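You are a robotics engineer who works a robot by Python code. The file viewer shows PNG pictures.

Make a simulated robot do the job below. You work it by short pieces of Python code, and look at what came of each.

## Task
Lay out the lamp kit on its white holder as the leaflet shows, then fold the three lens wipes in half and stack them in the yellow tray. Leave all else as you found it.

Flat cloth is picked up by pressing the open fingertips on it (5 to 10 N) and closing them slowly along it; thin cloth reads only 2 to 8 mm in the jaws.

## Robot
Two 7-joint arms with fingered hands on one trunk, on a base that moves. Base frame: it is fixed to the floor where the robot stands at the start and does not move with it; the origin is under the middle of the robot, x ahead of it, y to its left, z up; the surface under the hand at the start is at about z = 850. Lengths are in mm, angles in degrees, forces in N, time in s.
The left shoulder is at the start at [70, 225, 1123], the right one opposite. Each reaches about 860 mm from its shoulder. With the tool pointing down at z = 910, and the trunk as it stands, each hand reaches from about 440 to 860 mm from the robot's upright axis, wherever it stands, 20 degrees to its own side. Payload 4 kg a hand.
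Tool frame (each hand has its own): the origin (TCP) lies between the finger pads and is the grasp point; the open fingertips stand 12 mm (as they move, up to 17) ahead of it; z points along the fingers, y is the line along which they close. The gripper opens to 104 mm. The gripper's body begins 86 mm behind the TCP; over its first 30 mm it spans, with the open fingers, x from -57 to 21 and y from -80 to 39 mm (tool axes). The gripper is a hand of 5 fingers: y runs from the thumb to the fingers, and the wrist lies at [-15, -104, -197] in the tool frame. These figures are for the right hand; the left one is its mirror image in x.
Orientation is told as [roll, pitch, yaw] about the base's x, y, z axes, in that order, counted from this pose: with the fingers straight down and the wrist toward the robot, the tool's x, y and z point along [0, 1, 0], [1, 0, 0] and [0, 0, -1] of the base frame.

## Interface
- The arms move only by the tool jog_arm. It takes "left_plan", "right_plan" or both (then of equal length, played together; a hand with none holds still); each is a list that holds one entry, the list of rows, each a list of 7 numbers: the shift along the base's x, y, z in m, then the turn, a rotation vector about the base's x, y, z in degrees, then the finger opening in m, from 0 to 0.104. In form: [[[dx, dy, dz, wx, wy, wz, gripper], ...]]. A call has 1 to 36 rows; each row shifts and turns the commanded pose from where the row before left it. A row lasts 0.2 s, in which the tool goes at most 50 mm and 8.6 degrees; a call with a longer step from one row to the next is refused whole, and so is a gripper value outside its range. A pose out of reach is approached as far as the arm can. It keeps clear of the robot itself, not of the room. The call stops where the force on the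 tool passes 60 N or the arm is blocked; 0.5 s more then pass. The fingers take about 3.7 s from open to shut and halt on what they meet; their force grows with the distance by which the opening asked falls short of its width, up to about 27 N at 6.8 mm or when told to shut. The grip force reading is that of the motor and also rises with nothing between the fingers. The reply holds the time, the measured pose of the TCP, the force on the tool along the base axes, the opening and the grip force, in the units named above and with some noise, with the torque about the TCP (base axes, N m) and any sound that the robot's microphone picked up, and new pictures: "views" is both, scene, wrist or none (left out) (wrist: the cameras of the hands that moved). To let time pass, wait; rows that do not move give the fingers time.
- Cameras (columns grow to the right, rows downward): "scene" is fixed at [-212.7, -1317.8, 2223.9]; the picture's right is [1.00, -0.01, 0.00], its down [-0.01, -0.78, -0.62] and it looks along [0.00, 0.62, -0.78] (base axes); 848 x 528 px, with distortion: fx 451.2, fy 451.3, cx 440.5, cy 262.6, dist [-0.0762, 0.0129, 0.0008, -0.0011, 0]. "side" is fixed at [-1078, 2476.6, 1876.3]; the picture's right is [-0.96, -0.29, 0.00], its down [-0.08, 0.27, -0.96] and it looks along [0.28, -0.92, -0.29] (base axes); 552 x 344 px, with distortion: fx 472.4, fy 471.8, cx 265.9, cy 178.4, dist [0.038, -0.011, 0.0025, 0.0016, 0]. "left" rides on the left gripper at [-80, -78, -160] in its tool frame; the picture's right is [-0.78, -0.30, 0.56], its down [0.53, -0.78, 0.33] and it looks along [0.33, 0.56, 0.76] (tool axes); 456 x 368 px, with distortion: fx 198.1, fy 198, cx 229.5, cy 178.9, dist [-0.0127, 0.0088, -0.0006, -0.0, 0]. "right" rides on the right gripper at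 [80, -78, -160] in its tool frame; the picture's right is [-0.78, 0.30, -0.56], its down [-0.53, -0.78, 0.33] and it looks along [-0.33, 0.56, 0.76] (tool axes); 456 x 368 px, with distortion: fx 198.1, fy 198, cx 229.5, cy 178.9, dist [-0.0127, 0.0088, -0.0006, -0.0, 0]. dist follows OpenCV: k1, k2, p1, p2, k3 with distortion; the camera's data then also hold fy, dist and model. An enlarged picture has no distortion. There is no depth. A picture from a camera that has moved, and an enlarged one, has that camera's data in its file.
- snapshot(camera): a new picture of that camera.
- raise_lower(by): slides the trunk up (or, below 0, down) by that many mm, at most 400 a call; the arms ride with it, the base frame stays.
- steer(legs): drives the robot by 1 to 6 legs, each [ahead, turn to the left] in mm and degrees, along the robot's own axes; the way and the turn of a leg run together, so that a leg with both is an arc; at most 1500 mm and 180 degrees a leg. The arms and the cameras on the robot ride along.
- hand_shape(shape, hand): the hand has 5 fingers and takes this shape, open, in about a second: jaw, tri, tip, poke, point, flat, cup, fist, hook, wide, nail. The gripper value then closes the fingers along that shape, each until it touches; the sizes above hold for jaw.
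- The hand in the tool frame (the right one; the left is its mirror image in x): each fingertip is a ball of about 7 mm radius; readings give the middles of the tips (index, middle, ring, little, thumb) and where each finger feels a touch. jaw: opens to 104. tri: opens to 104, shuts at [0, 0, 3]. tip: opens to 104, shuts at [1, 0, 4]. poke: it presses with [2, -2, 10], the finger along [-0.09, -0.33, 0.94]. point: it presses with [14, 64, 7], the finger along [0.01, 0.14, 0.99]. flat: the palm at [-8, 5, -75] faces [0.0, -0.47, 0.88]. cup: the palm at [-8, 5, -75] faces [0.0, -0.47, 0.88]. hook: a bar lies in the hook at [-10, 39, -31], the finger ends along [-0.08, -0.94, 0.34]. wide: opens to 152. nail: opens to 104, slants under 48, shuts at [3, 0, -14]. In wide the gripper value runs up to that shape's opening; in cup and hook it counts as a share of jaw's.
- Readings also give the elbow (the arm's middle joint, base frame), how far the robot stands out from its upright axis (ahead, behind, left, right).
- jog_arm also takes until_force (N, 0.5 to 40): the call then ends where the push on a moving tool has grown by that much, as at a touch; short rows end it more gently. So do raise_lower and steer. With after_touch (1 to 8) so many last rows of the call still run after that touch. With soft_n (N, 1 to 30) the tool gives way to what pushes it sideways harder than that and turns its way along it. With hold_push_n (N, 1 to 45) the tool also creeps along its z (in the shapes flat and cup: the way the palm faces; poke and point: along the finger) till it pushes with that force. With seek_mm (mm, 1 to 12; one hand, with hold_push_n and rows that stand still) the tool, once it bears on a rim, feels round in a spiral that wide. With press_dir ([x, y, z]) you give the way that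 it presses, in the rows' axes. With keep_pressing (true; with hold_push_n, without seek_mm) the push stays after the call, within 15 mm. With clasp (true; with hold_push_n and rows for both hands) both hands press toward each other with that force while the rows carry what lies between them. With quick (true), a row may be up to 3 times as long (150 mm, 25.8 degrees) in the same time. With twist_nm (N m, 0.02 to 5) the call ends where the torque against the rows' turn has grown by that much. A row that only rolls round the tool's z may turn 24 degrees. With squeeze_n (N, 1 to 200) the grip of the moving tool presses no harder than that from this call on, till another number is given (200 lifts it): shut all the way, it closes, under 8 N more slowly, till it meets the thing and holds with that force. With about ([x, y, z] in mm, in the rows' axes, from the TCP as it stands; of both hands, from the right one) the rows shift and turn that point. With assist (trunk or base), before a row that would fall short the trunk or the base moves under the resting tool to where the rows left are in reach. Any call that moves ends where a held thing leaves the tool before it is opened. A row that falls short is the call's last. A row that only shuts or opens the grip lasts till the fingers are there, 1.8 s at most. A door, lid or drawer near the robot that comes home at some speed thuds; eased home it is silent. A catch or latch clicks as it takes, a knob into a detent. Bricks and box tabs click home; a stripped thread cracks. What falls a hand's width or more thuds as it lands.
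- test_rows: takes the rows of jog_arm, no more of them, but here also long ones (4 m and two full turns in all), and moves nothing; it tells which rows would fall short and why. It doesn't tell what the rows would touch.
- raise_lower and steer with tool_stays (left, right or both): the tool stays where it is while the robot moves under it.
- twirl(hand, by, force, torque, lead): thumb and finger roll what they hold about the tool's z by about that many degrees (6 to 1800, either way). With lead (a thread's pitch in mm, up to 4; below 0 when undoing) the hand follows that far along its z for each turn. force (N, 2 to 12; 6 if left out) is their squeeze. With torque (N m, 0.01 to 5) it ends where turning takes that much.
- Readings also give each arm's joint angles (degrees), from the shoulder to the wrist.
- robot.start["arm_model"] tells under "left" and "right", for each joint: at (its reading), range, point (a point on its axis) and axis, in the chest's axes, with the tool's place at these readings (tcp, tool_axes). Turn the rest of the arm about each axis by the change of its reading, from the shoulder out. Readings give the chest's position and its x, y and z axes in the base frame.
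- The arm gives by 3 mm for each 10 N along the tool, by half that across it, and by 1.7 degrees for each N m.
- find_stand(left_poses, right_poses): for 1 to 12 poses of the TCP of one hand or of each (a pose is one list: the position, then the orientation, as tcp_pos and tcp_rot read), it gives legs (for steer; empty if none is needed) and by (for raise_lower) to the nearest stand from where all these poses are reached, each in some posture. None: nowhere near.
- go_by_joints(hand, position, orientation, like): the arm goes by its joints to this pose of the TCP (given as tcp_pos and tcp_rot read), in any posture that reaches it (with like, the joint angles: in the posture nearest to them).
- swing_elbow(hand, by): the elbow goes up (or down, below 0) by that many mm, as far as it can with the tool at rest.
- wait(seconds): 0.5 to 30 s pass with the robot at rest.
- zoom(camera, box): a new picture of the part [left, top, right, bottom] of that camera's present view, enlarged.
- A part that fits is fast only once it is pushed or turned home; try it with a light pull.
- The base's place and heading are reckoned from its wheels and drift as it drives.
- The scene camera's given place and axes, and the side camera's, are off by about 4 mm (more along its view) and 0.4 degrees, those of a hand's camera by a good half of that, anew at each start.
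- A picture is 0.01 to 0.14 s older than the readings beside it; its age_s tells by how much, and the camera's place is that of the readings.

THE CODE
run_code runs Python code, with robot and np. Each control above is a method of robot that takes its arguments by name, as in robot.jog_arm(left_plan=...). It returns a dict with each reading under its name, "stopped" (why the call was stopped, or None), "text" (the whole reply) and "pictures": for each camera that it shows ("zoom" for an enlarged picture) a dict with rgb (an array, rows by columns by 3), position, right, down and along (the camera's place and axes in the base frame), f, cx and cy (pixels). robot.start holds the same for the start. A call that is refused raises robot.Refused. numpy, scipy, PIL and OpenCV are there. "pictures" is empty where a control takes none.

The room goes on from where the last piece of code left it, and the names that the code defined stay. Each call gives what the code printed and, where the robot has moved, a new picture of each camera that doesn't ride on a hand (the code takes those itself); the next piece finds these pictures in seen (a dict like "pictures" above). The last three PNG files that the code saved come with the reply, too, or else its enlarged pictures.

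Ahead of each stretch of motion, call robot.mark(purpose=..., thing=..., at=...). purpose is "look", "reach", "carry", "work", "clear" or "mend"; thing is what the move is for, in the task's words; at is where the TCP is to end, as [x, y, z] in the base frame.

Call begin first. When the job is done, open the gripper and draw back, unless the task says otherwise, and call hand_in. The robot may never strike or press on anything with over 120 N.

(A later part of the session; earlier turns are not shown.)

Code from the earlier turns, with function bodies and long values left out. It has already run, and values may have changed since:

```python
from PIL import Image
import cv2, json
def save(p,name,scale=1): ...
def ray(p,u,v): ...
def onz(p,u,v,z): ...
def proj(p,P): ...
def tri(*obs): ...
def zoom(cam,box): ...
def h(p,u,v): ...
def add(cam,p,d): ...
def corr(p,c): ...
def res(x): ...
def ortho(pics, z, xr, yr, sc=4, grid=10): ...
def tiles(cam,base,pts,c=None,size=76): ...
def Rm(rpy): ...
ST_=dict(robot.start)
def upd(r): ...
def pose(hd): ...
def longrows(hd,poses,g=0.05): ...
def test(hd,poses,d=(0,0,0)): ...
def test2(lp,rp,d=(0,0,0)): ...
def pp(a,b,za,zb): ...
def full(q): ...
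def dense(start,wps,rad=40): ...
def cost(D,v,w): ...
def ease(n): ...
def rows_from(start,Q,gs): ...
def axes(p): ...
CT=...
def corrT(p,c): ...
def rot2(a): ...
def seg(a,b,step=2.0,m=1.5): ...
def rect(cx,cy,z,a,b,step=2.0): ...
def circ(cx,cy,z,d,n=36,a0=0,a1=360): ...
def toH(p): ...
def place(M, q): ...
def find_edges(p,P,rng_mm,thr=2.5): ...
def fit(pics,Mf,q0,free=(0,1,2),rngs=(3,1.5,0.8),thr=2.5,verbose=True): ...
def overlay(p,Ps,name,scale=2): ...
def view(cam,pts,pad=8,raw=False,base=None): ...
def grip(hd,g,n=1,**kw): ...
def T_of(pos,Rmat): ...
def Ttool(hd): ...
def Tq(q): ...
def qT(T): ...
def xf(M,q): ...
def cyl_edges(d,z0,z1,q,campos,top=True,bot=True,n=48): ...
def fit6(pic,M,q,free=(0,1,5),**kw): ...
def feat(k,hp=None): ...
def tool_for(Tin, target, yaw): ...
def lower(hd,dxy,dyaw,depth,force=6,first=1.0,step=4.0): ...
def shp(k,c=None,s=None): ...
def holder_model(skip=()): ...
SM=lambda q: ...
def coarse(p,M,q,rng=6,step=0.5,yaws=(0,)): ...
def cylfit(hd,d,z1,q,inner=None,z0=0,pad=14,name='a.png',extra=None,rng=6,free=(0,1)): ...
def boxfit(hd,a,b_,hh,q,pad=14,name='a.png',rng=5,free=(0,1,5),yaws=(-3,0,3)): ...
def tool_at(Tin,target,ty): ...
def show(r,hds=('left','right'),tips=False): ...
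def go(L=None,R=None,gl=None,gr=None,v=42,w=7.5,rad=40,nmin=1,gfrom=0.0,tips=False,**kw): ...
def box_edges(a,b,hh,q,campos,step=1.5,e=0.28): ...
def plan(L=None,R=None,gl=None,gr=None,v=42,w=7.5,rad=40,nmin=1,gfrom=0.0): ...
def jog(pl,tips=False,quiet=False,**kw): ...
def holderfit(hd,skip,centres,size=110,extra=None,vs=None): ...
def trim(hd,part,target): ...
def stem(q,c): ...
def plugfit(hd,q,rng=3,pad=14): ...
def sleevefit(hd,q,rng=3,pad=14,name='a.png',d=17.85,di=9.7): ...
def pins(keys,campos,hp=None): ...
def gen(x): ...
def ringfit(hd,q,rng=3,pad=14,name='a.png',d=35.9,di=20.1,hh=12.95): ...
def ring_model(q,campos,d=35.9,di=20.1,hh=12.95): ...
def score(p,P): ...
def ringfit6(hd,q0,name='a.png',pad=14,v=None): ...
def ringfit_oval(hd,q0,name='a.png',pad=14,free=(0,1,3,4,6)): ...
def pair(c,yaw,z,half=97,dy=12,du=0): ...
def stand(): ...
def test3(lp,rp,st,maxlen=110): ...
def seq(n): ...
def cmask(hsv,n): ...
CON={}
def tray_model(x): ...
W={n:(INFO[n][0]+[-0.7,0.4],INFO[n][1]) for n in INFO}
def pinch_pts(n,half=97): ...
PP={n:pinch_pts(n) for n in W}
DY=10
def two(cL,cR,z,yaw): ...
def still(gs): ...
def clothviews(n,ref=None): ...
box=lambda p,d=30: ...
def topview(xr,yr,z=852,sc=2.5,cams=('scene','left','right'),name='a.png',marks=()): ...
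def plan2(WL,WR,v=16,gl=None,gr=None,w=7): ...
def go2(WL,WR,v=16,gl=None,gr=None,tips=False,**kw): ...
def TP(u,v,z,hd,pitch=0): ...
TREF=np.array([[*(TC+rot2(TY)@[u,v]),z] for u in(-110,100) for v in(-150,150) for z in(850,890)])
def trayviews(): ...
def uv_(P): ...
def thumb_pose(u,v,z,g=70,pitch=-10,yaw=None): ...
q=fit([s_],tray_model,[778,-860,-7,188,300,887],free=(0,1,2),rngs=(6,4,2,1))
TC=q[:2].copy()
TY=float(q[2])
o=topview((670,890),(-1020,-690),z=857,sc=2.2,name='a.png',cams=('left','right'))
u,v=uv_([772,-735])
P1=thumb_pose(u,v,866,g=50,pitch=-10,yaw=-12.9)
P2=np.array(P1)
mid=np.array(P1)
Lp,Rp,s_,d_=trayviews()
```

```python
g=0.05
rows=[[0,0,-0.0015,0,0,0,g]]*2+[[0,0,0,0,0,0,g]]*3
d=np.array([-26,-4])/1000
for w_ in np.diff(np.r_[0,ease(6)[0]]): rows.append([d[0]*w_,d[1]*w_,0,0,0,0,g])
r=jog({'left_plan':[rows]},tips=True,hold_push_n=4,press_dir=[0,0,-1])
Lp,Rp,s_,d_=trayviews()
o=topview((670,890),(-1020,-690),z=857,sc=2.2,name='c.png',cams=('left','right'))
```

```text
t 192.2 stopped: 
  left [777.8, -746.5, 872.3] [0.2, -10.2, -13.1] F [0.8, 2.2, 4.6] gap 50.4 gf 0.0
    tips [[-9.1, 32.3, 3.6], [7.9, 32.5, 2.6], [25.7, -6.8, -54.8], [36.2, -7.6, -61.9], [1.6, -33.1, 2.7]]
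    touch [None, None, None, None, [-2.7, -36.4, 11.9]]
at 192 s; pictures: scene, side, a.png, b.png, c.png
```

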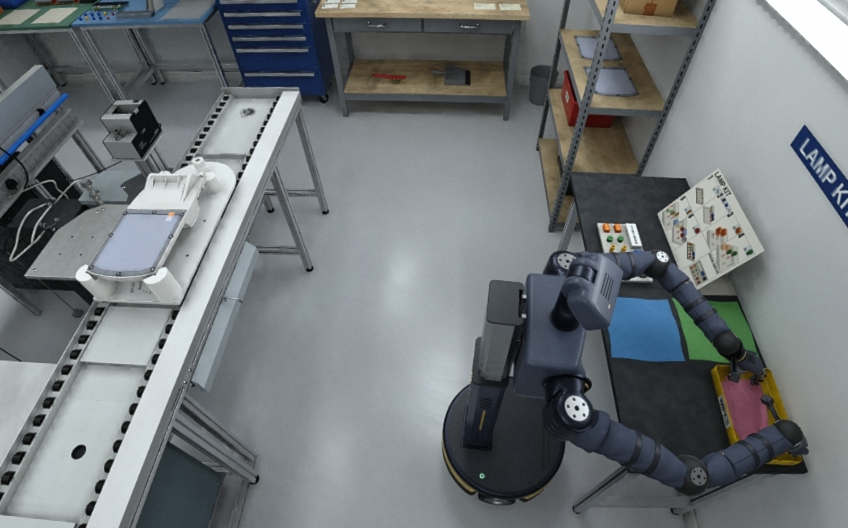

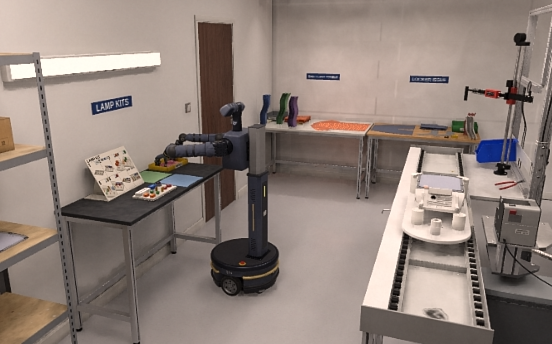

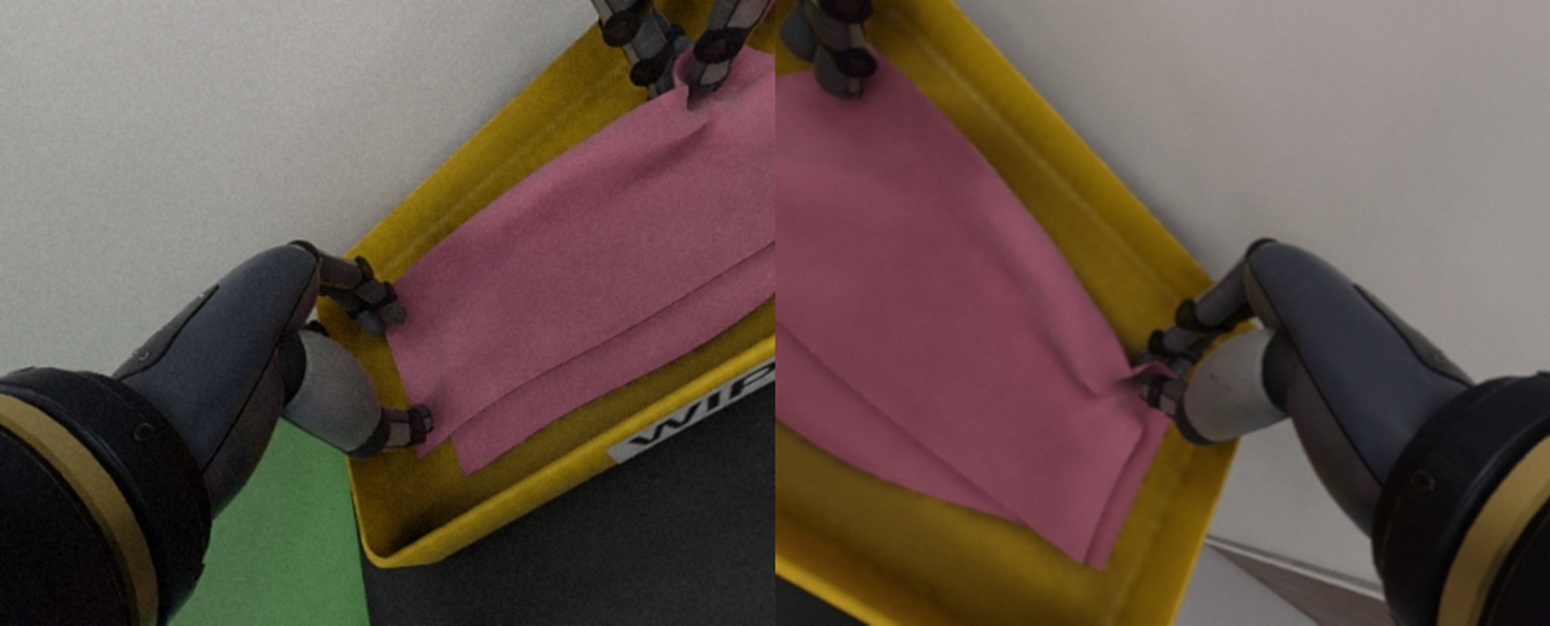

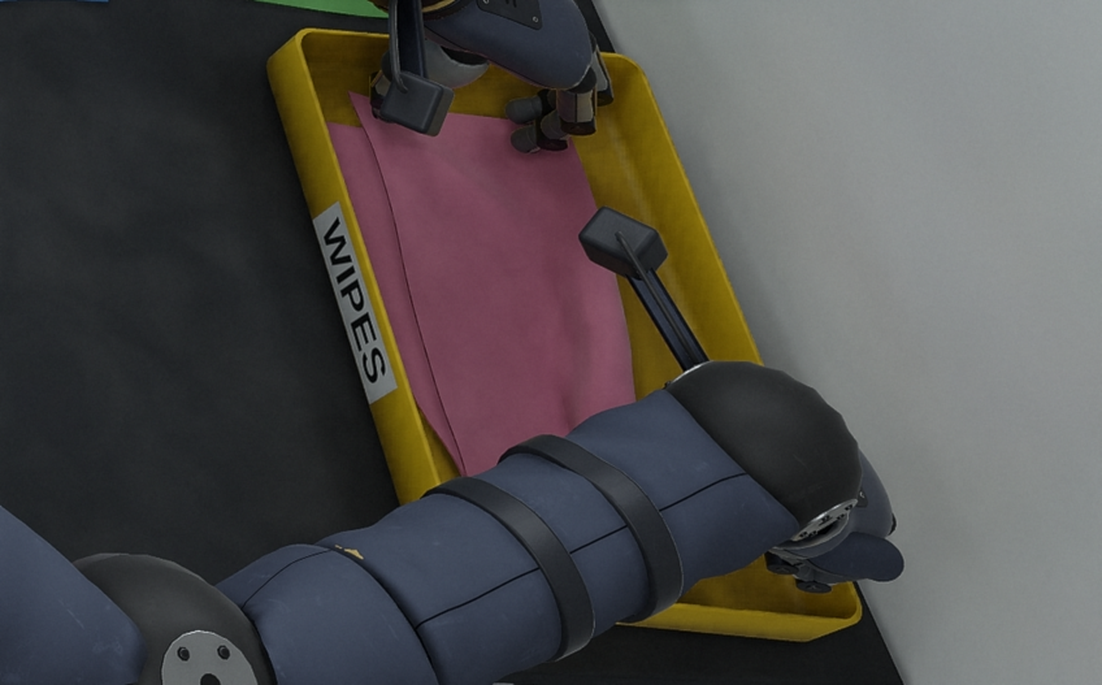

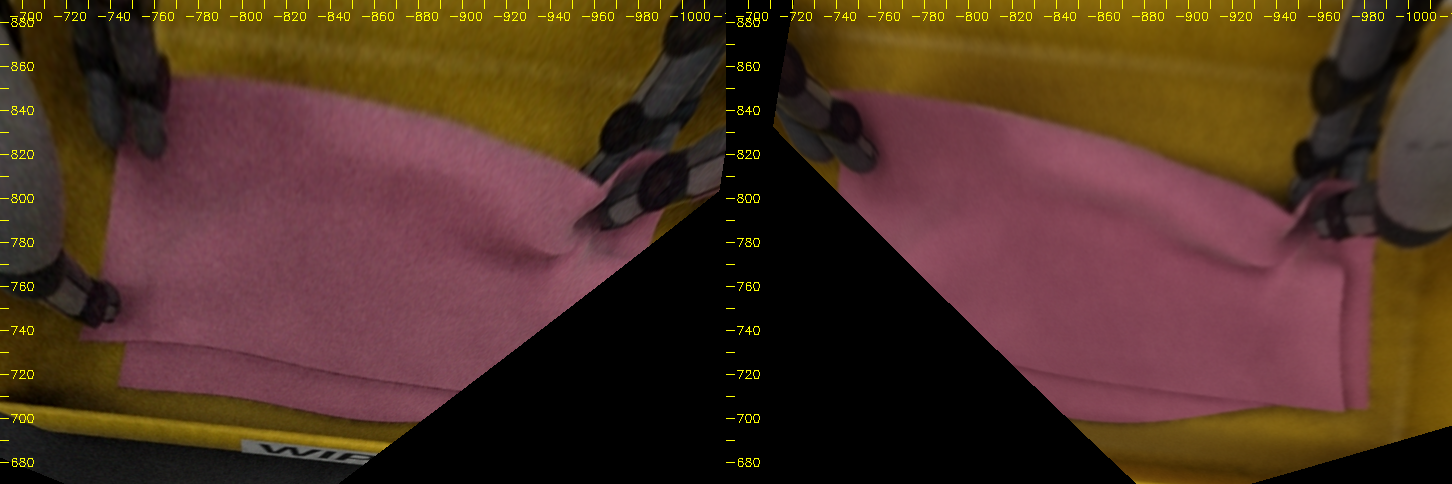

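```python
robot.mark(purpose='work',thing='pink lens wipe',at=[754,-746,872])
rows=[]
d=np.array([-24,0])/1000
for w_ in np.diff(np.r_[0,ease(6)[0]]): rows.append([d[0]*w_,d[1]*w_,0,0,0,0,g])
r=jog({'left_plan':[rows]},tips=True,hold_push_n=3,press_dir=[0,0,-1])
Lp,Rp,s_,d_=trayviews()
o=topview((670,890),(-1020,-690),z=857,sc=2.2,name='c.png',cams=('left','right'))
```

```text
t 193.7 stopped: 
  left [753.3, -746.6, 873.0] [0.2, -10.2, -13.1] F [2.1, 1.5, 4.6] gap 50.5 gf 0.1
    tips [[-9.1, 32.3, 3.6], [7.9, 32.5, 2.6], [25.7, -6.8, -54.8], [36.2, -7.6, -61.9], [1.0, -32.5, 3.7]]
at 194 s; pictures: scene, side, a.png, b.png, c.png
```

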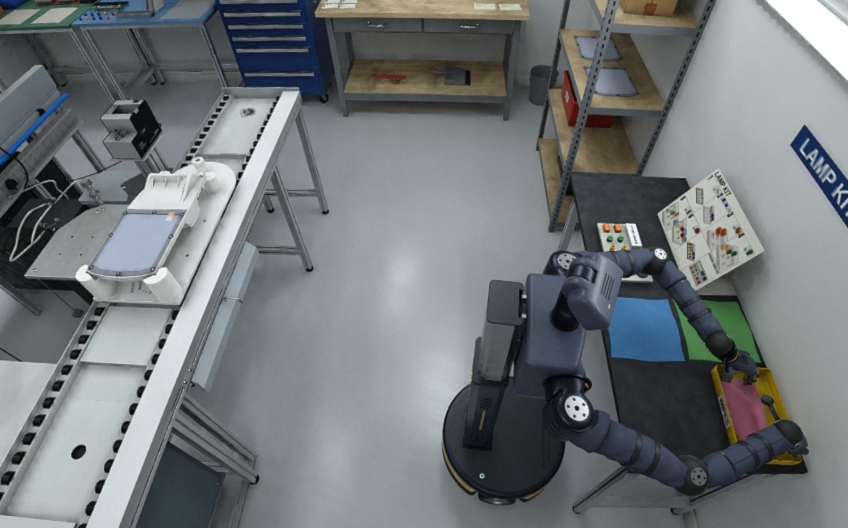

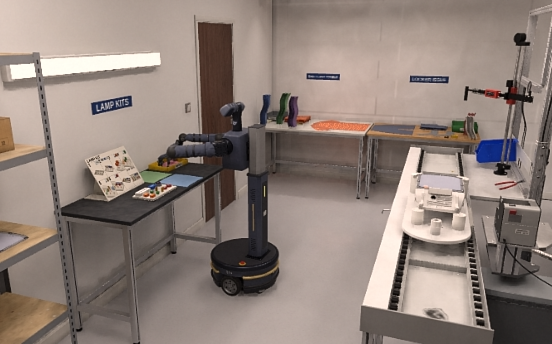

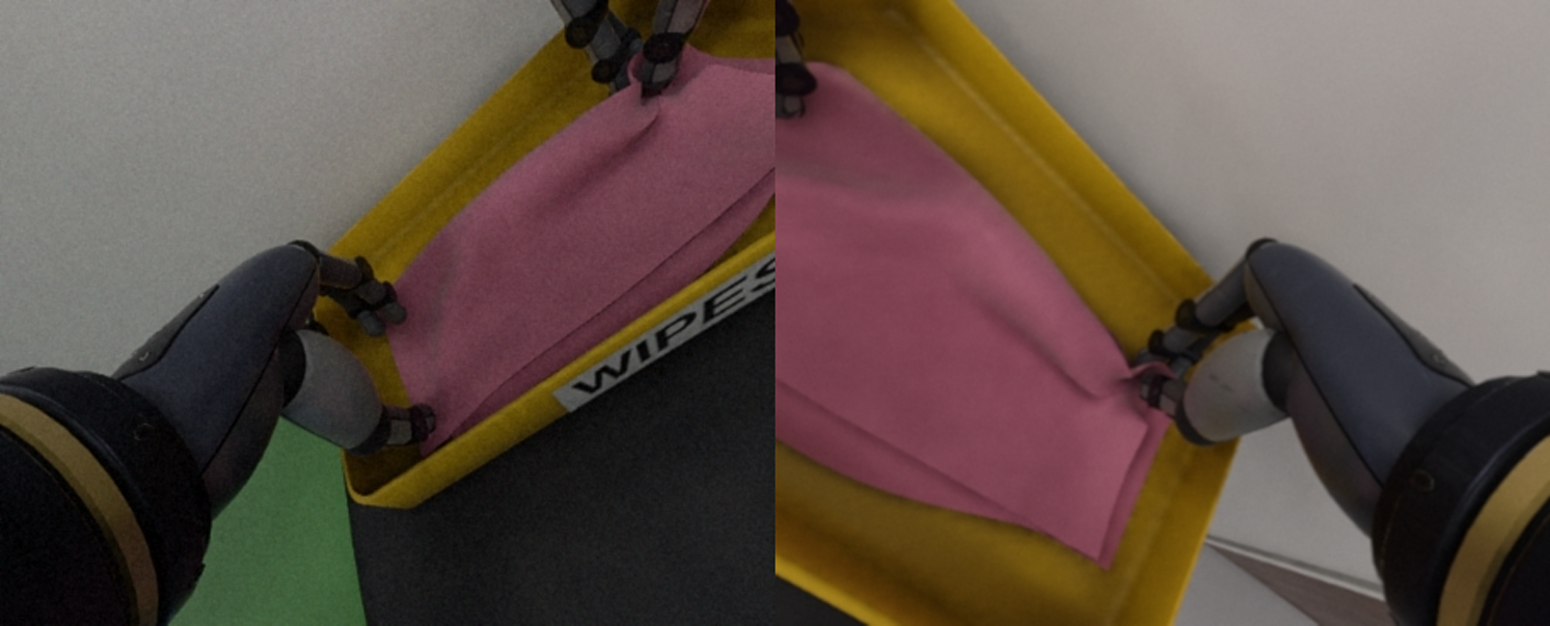

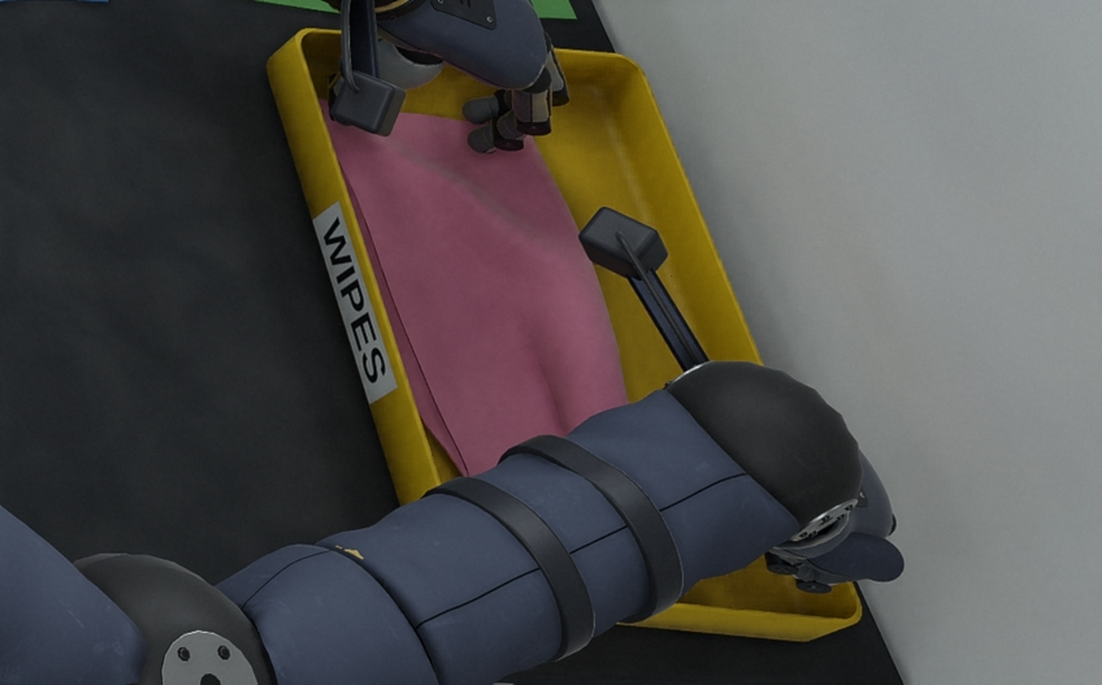

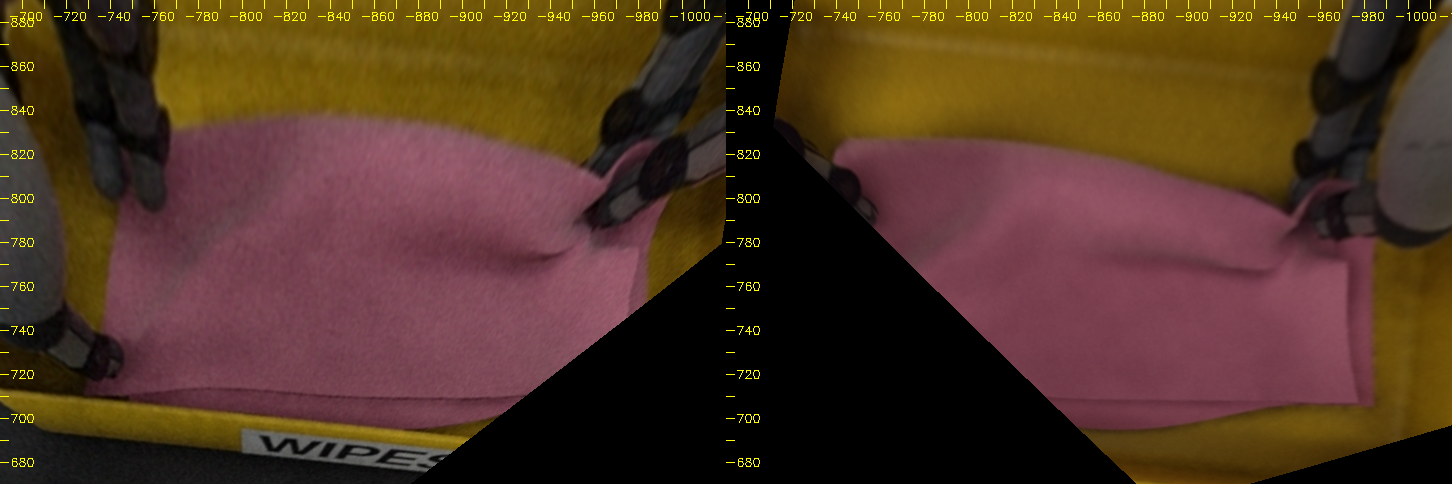

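```python
CMD={hd:np.r_[pose(hd)] for hd in('left','right')}
robot.mark(purpose='clear',thing='pink lens wipe',at=[797,-957,915])
r=grip('right',30,n=1)
Rp=corrT(robot.snapshot(camera='right')['pictures']['right'],CT['right'])
Image.fromarray(cv2.resize(Rp['rgb'],None,fx=2,fy=2,interpolation=cv2.INTER_CUBIC)).save('a.png')
```

```text
t 195.0 stopped: 
  right [797.3, -957.4, 871.2] [-0.1, 0.0, 6.9] F [-0.2, 0.3, -1.2] gap 32.9 gf 0.0
    tips [[9.4, 22.0, 4.0], [-9.9, 22.7, 2.8], [-24.4, -6.9, -56.2], [-36.5, -8.3, -63.2], [-0.8, -23.4, 2.0]]
at 195 s; pictures: scene, side, a.png
```

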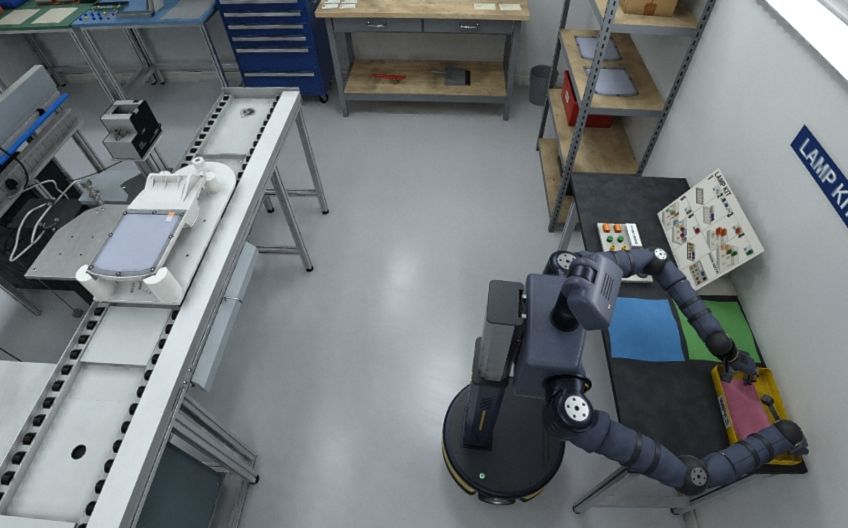

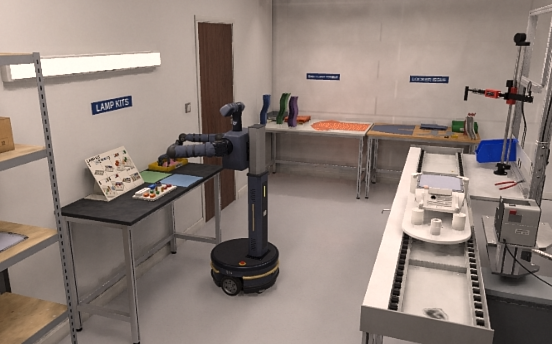

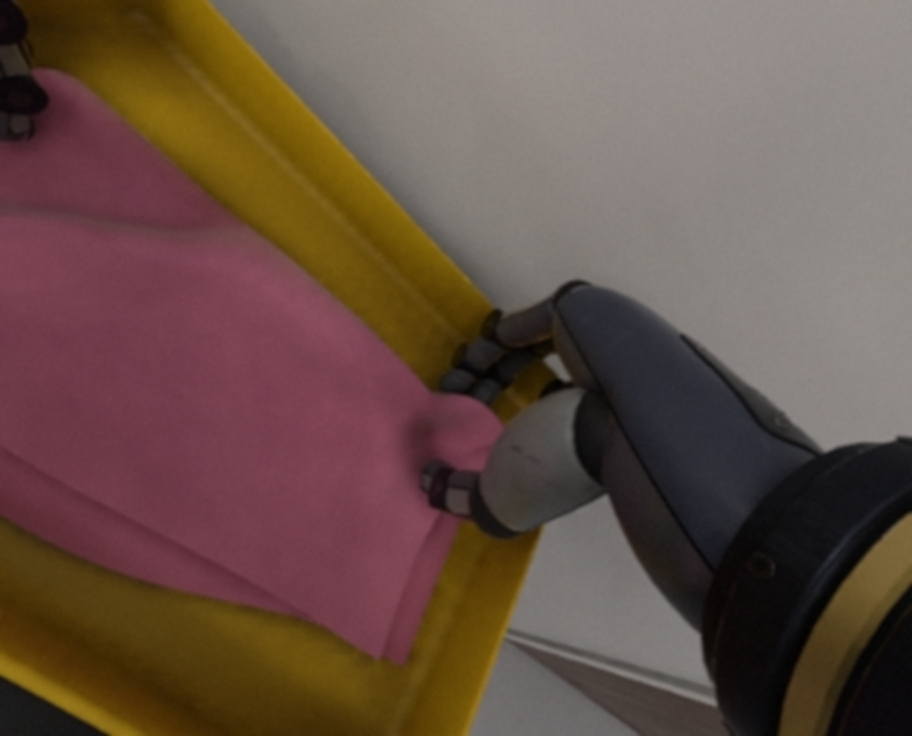

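```python
CMD={hd:np.r_[pose(hd)] for hd in('left','right')}
print(PP['blue'],W['blue'] if 'blue' in W else W)
cL,cR=np.array(PP['blue'][0]),np.array(PP['blue'][1]); yb=-4.3
L=[[756,-746.6,905,0,-8,-13],[745,-735,935,0,-5,-13],[cL[0]+20,cL[1]-25,925,0,-0.8,yb-DY],[cL[0],cL[1],905,0,-0.8,yb-DY],[cL[0],cL[1],872,0,-0.8,yb-DY]]
R=[[797,-957,905,0,0,6.9],[785,-945,935,0,0,6.9],[cR[0]+20,cR[1]-25,925,0,-0.8,yb+DY],[cR[0],cR[1],905,0,-0.8,yb+DY],[cR[0],cR[1],872,0,-0.8,yb+DY]]
pl=plan(L,R,gl=88,gr=88,v=38,rad=25,gfrom=0.22)
def trace(pl):
    o={}
    for hd in('left','right'):
        a=np.array(pl[hd+'_plan'][0]); o[hd]=np.c_[CMD[hd][:3]+np.cumsum(a[:,:3],0)*1000,a[:,6]*1000]
    print(np.round(np.c_[o['left'],o['right'],np.linalg.norm(o['left'][:,:2]-o['right'][:,:2],axis=1)],0))
trace(pl); print(robot.test_rows(**pl)['text'])
```

```text
[array([ 512.45, -439.52]), array([ 497.23, -632.92])] (array([ 507.03, -534.58]), np.float64(-4.286378766360383))
[[ 754. -747.  884.   50.  797. -957.  884.   30.  215.]
 [ 754. -744.  908.   50.  794. -954.  910.   30.  214.]
 [ 741. -729.  932.   50.  777. -936.  934.   30.  210.]
 [ 720. -703.  934.   88.  751. -909.  934.   88.  208.]
 [ 699. -677.  933.   88.  726. -882.  933.   88.  207.]
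 [ 679. -650.  932.   88.  701. -855.  932.   88.  205.]
 [ 658. -624.  931.   88.  675. -828.  931.   88.  204.]
 [ 637. -598.  930.   88.  650. -800.  930.   88.  203.]
 [ 616. -571.  929.   88.  625. -773.  929.   88.  202.]
 [ 596. -545.  928.   88.  600. -746.  928.   88.  201.]
 [ 575. -519.  927.   88.  574. -719.  927.   88.  200.]
 [ 554. -492.  926.   88.  549. -692.  926.   88.  200.]
 [ 534. -466.  923.   88.  524. -665.  924.   88.  199.]
 [ 516. -444.  906.   88.  503. -640.  909.   88.  196.]
 [ 512. -440.  884.   88.  497. -633.  885.   88.  194.]
 [ 512. -440.  872.   88.  497. -633.  872.   88.  194.]]
every row is in reach
left fingertips at the last pose, as now bent (base frame): [[541.0, -456.0, 867.0], [545.0, -439.0, 868.0], [511.0, -413.0, 925.0], [513.0, -402.0, 932.0], [480.0, -431.0, 867.0]]
right fingertips at the last pose, as now bent (base frame): [[519.0, -622.0, 869.0], [521.0, -640.0, 870.0], [492.0, -659.0, 928.0], [492.0, -671.0, 935.0], [474.0, -636.0, 870.0]]
at 195 s; pictures: scene, side
```

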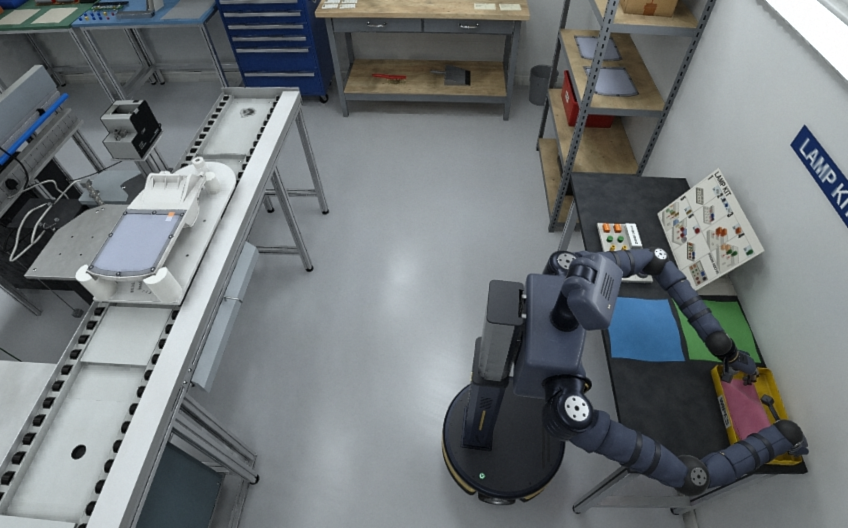

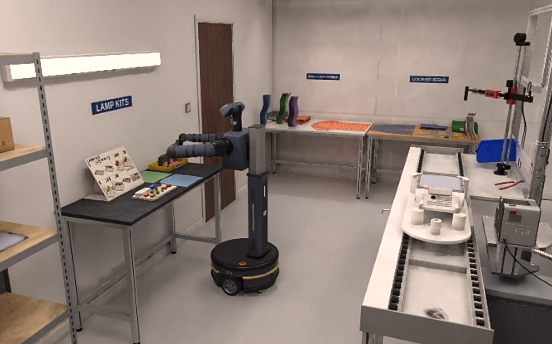

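```python
robot.mark(purpose='reach',thing='blue lens wipe',at=[float(cL[0]),float(cL[1]),865])
r=go(L,R,gl=88,gr=88,v=38,rad=25,gfrom=0.22,tips=True)
Lp,Rp,s_,d_=clothviews('blue')
s2=view('scene',TREF,pad=4); save(s2,'c.png',1.3)
```

```text
t 198.6 stopped: 
  left [512.3, -438.7, 870.0] [-0.1, -0.9, -14.3] F [0.3, 2.7, 1.5] gap 86.0 gf 0.1
    tips [[-9.1, 50.5, 3.9], [7.2, 51.0, 4.0], [25.7, -6.8, -54.8], [36.2, -7.6, -61.9], [0.3, -52.3, 3.4]]
  right [497.2, -632.3, 871.9] [0.2, -0.8, 6.1] F [0.4, -1.7, 0.8] gap 86.3 gf 0.0
    tips [[9.4, 50.5, 3.8], [-9.8, 50.5, 3.9], [-24.4, -6.9, -56.2], [-35.9, -8.0, -62.3], [0.7, -51.6, 3.0]]
    elbows [219.0, -160.0, 1119.0] [422.0, -968.0, 1038.0]
at 199 s; pictures: scene, side, a.png, b.png, c.png
```

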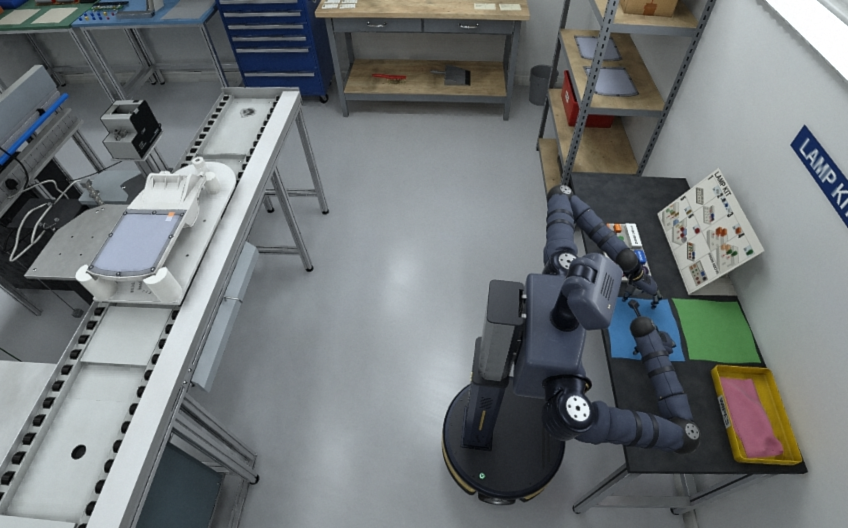

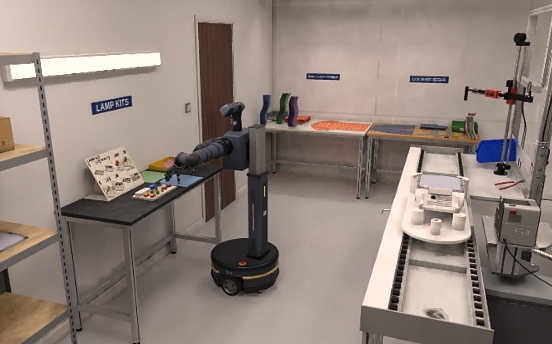

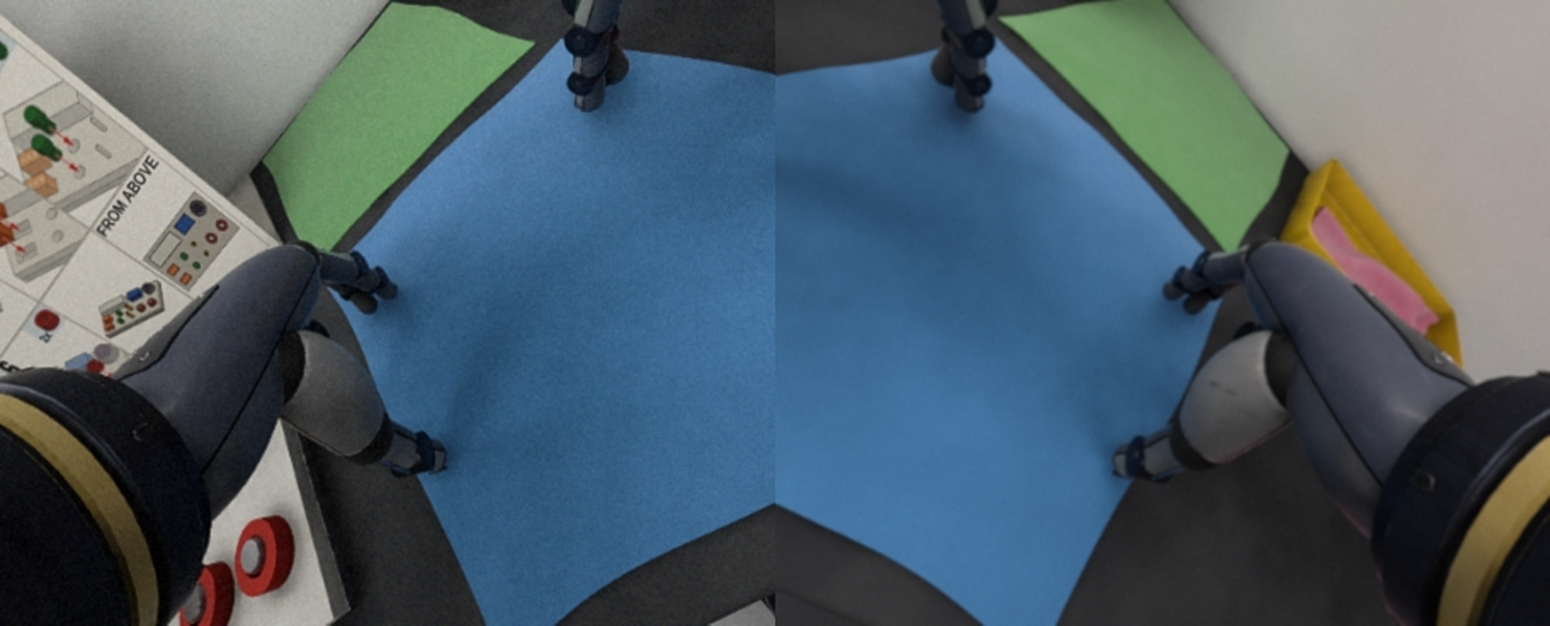

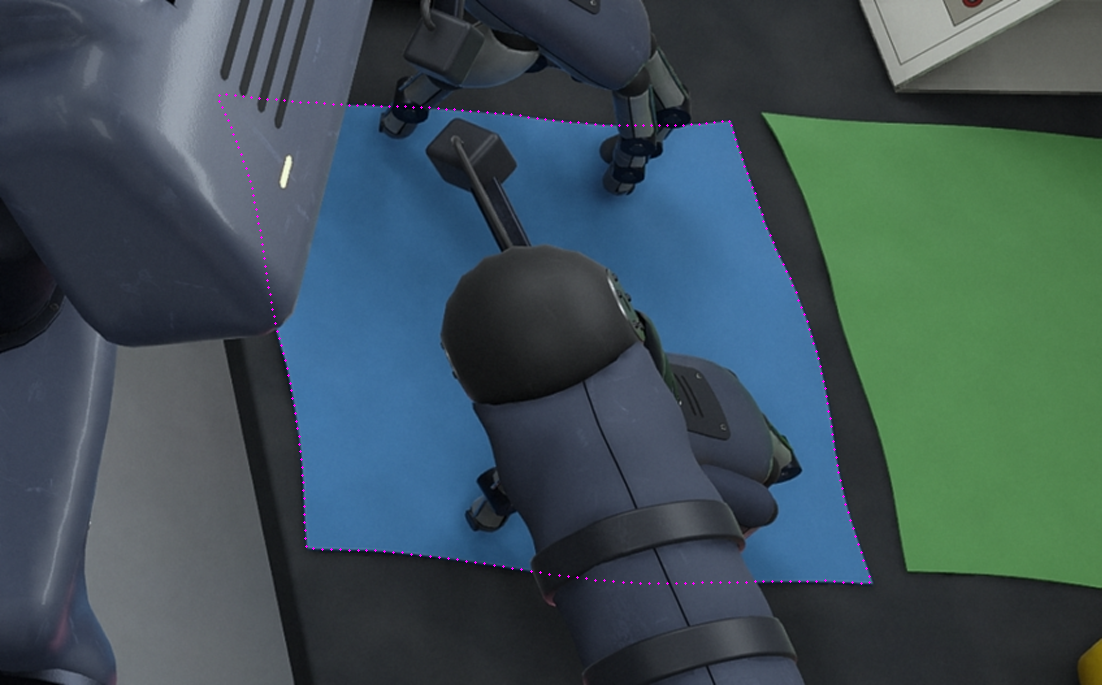

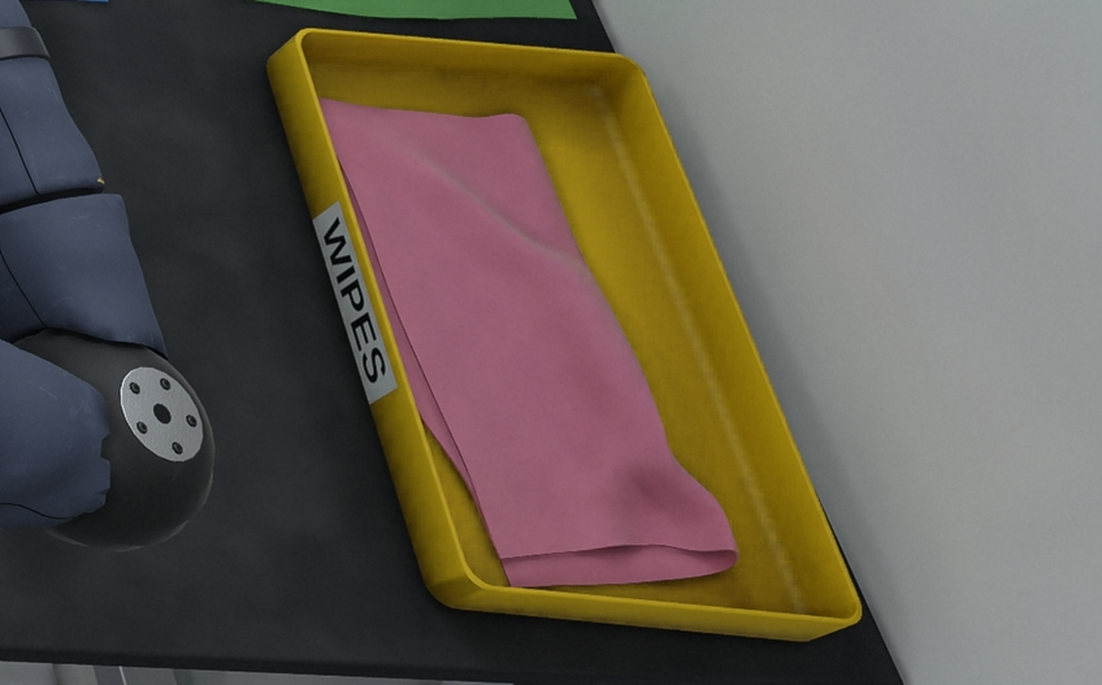

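```python
CMD={hd:np.r_[pose(hd)] for hd in('left','right')}
robot.mark(purpose='work',thing='blue lens wipe',at=[float(cL[0]),float(cL[1]),863])
pl={}
for hd,c in(('left',cL),('right',cR)):
    d=(np.r_[c,864.5]-CMD[hd][:3])/1000
    pl[hd+'_plan']=[[[*(d*0.6),0,0,0,.088],[*(d*0.4),0,0,0,.088]]+[[0,0,0,0,0,0,.088]]*4+[[0,0,0,0,0,0,.045]]]
r=jog(pl,tips=True,hold_push_n=7)
Lp,Rp,s_,d_=clothviews('blue')
```

```text
t 201.8 stopped: stopped in row 7 (left hand): the held thing left the tool; the comman
  left [514.3, -441.5, 862.5] [-0.1, -1.0, -14.3] F [2.6, 0.2, 6.4] gap 50.3 gf 0.0
    tips [[-9.5, 37.0, 4.7], [8.7, 29.6, 3.5], [24.7, -8.3, -56.4], [36.2, -7.6, -61.9], [0.0, -34.7, 3.0]]
  right [498.1, -634.0, 861.2] [0.3, -0.9, 6.0] F [0.2, 0.9, 3.0] gap 10.7 gf 10.7
    tips [[8.0, 1.7, 1.6], [-8.9, 3.7, 1.3], [-24.8, -5.7, -62.8], [-35.6, -7.6, -68.6], [0.7, -11.3, -0.5]]
at 203 s; pictures: scene, side, a.png, b.png, c.png
```

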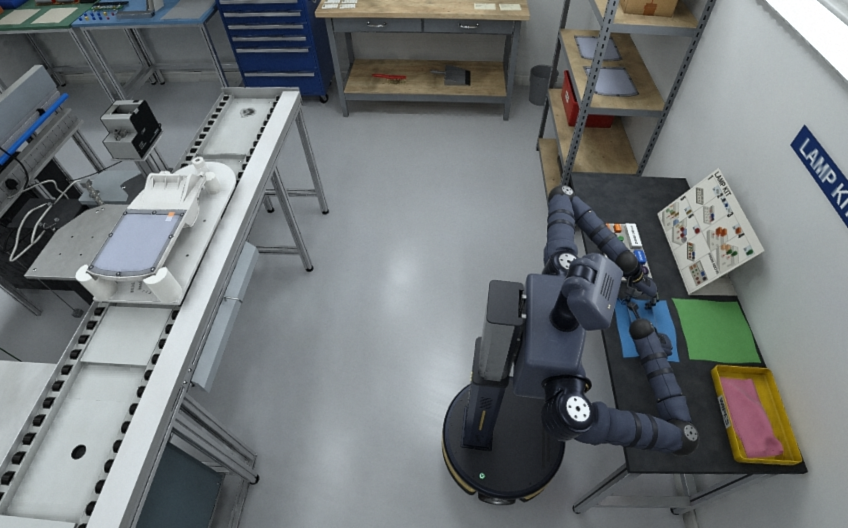

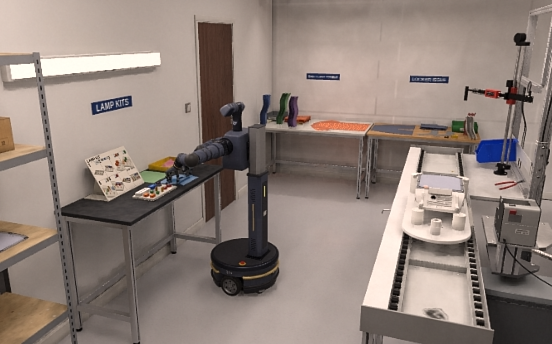

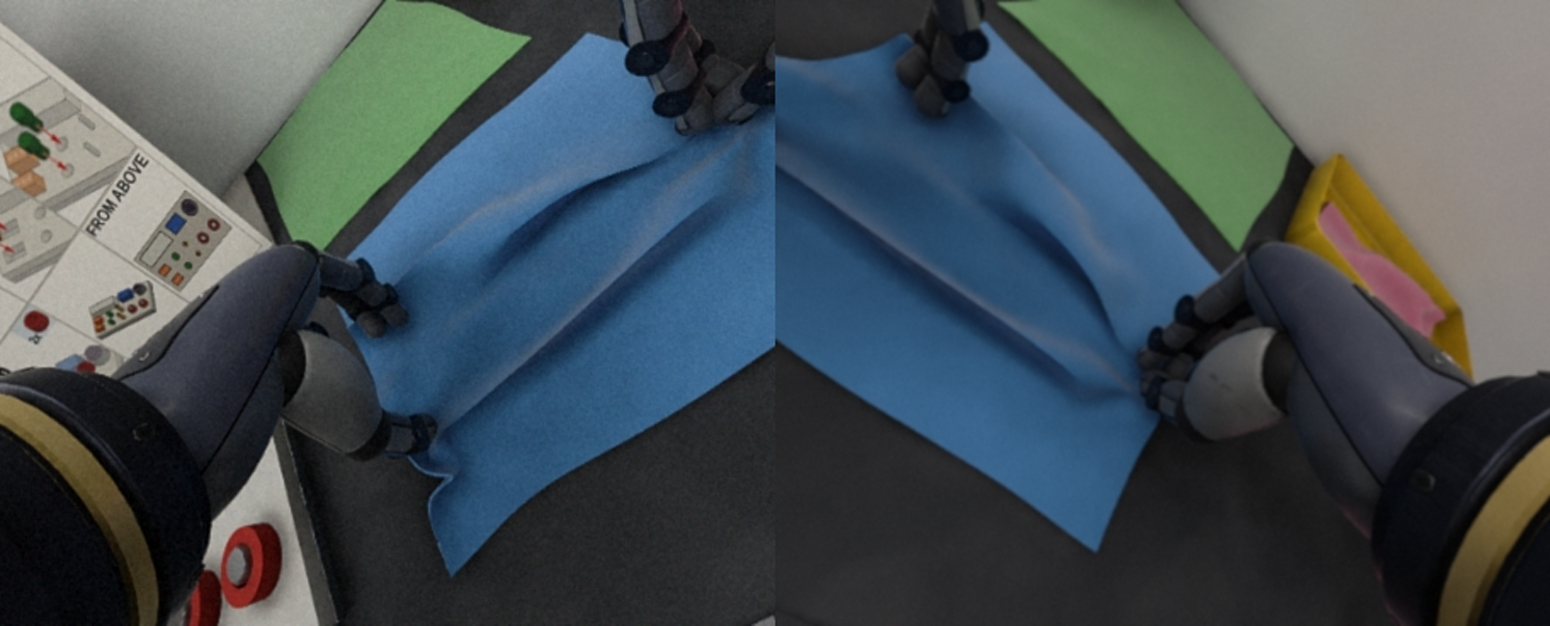

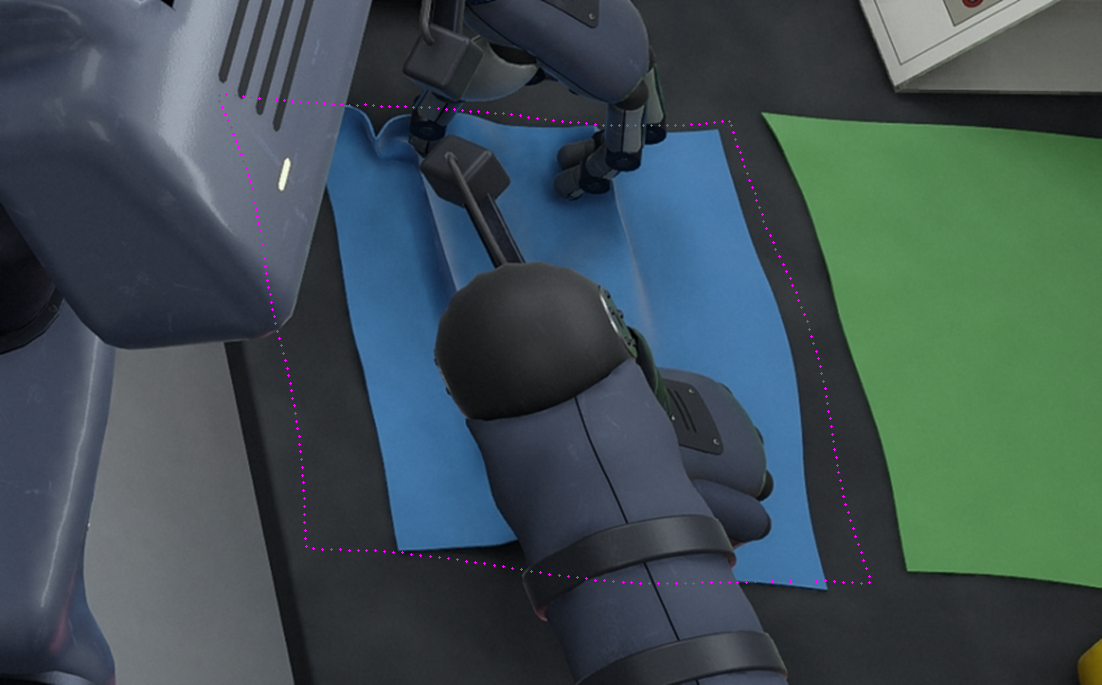

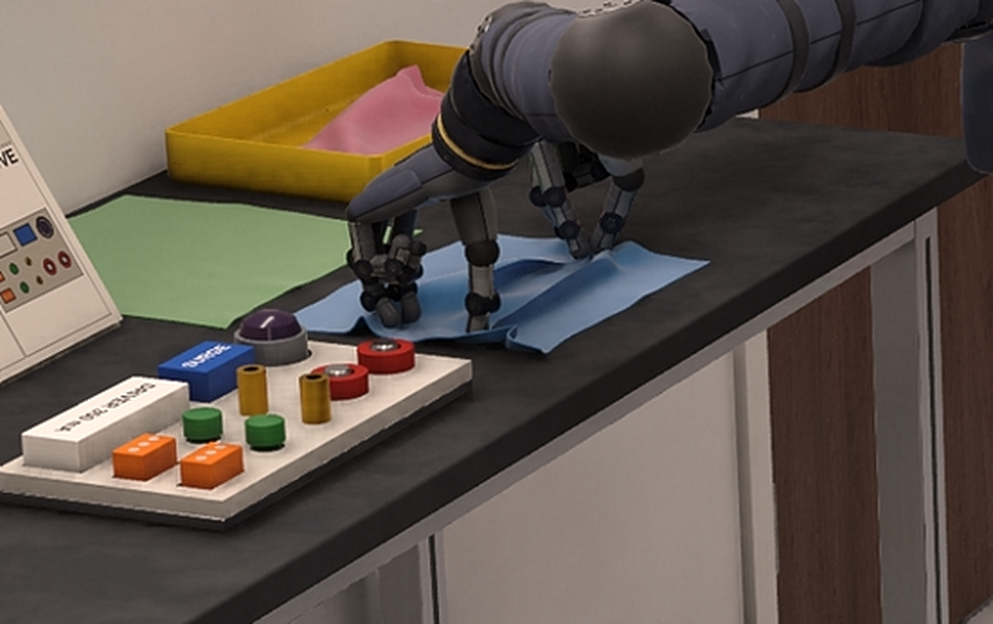

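```python
print(r['stopped'])
def pinchviews(name='a.png',rad=55):
    outs=[]
    for cam,hd in(('left','left'),('right','right'),('right','left'),('left','right')):
        p=pose(hd)[0]; pts=[p+np.array([a,b,c]) for a in(-rad,rad) for b in(-35,35) for c in(-12,20)]
        z=view(cam,pts,pad=2); outs.append(cv2.resize(z['rgb'],(700,565),interpolation=cv2.INTER_CUBIC))
    Image.fromarray(np.concatenate([np.concatenate(outs[:2],1),np.concatenate(outs[2:],1)],0)).save(name)
pinchviews()
o=topview((370,660),(-690,-380),z=853,sc=1.7,name='b.png',marks=[CON['blue']])
p=pose('left')[0]; z=view('side',[p+[60,0,0],p+[-90,0,0],pose('right')[0]+[80,0,20]],pad=1); save(z,'c.png',2.2)
```

```text
stopped in row 7 (left hand): the held thing left the tool; the commanded pose is now the measured one
at 203 s; pictures: a.png, b.png, c.png
```

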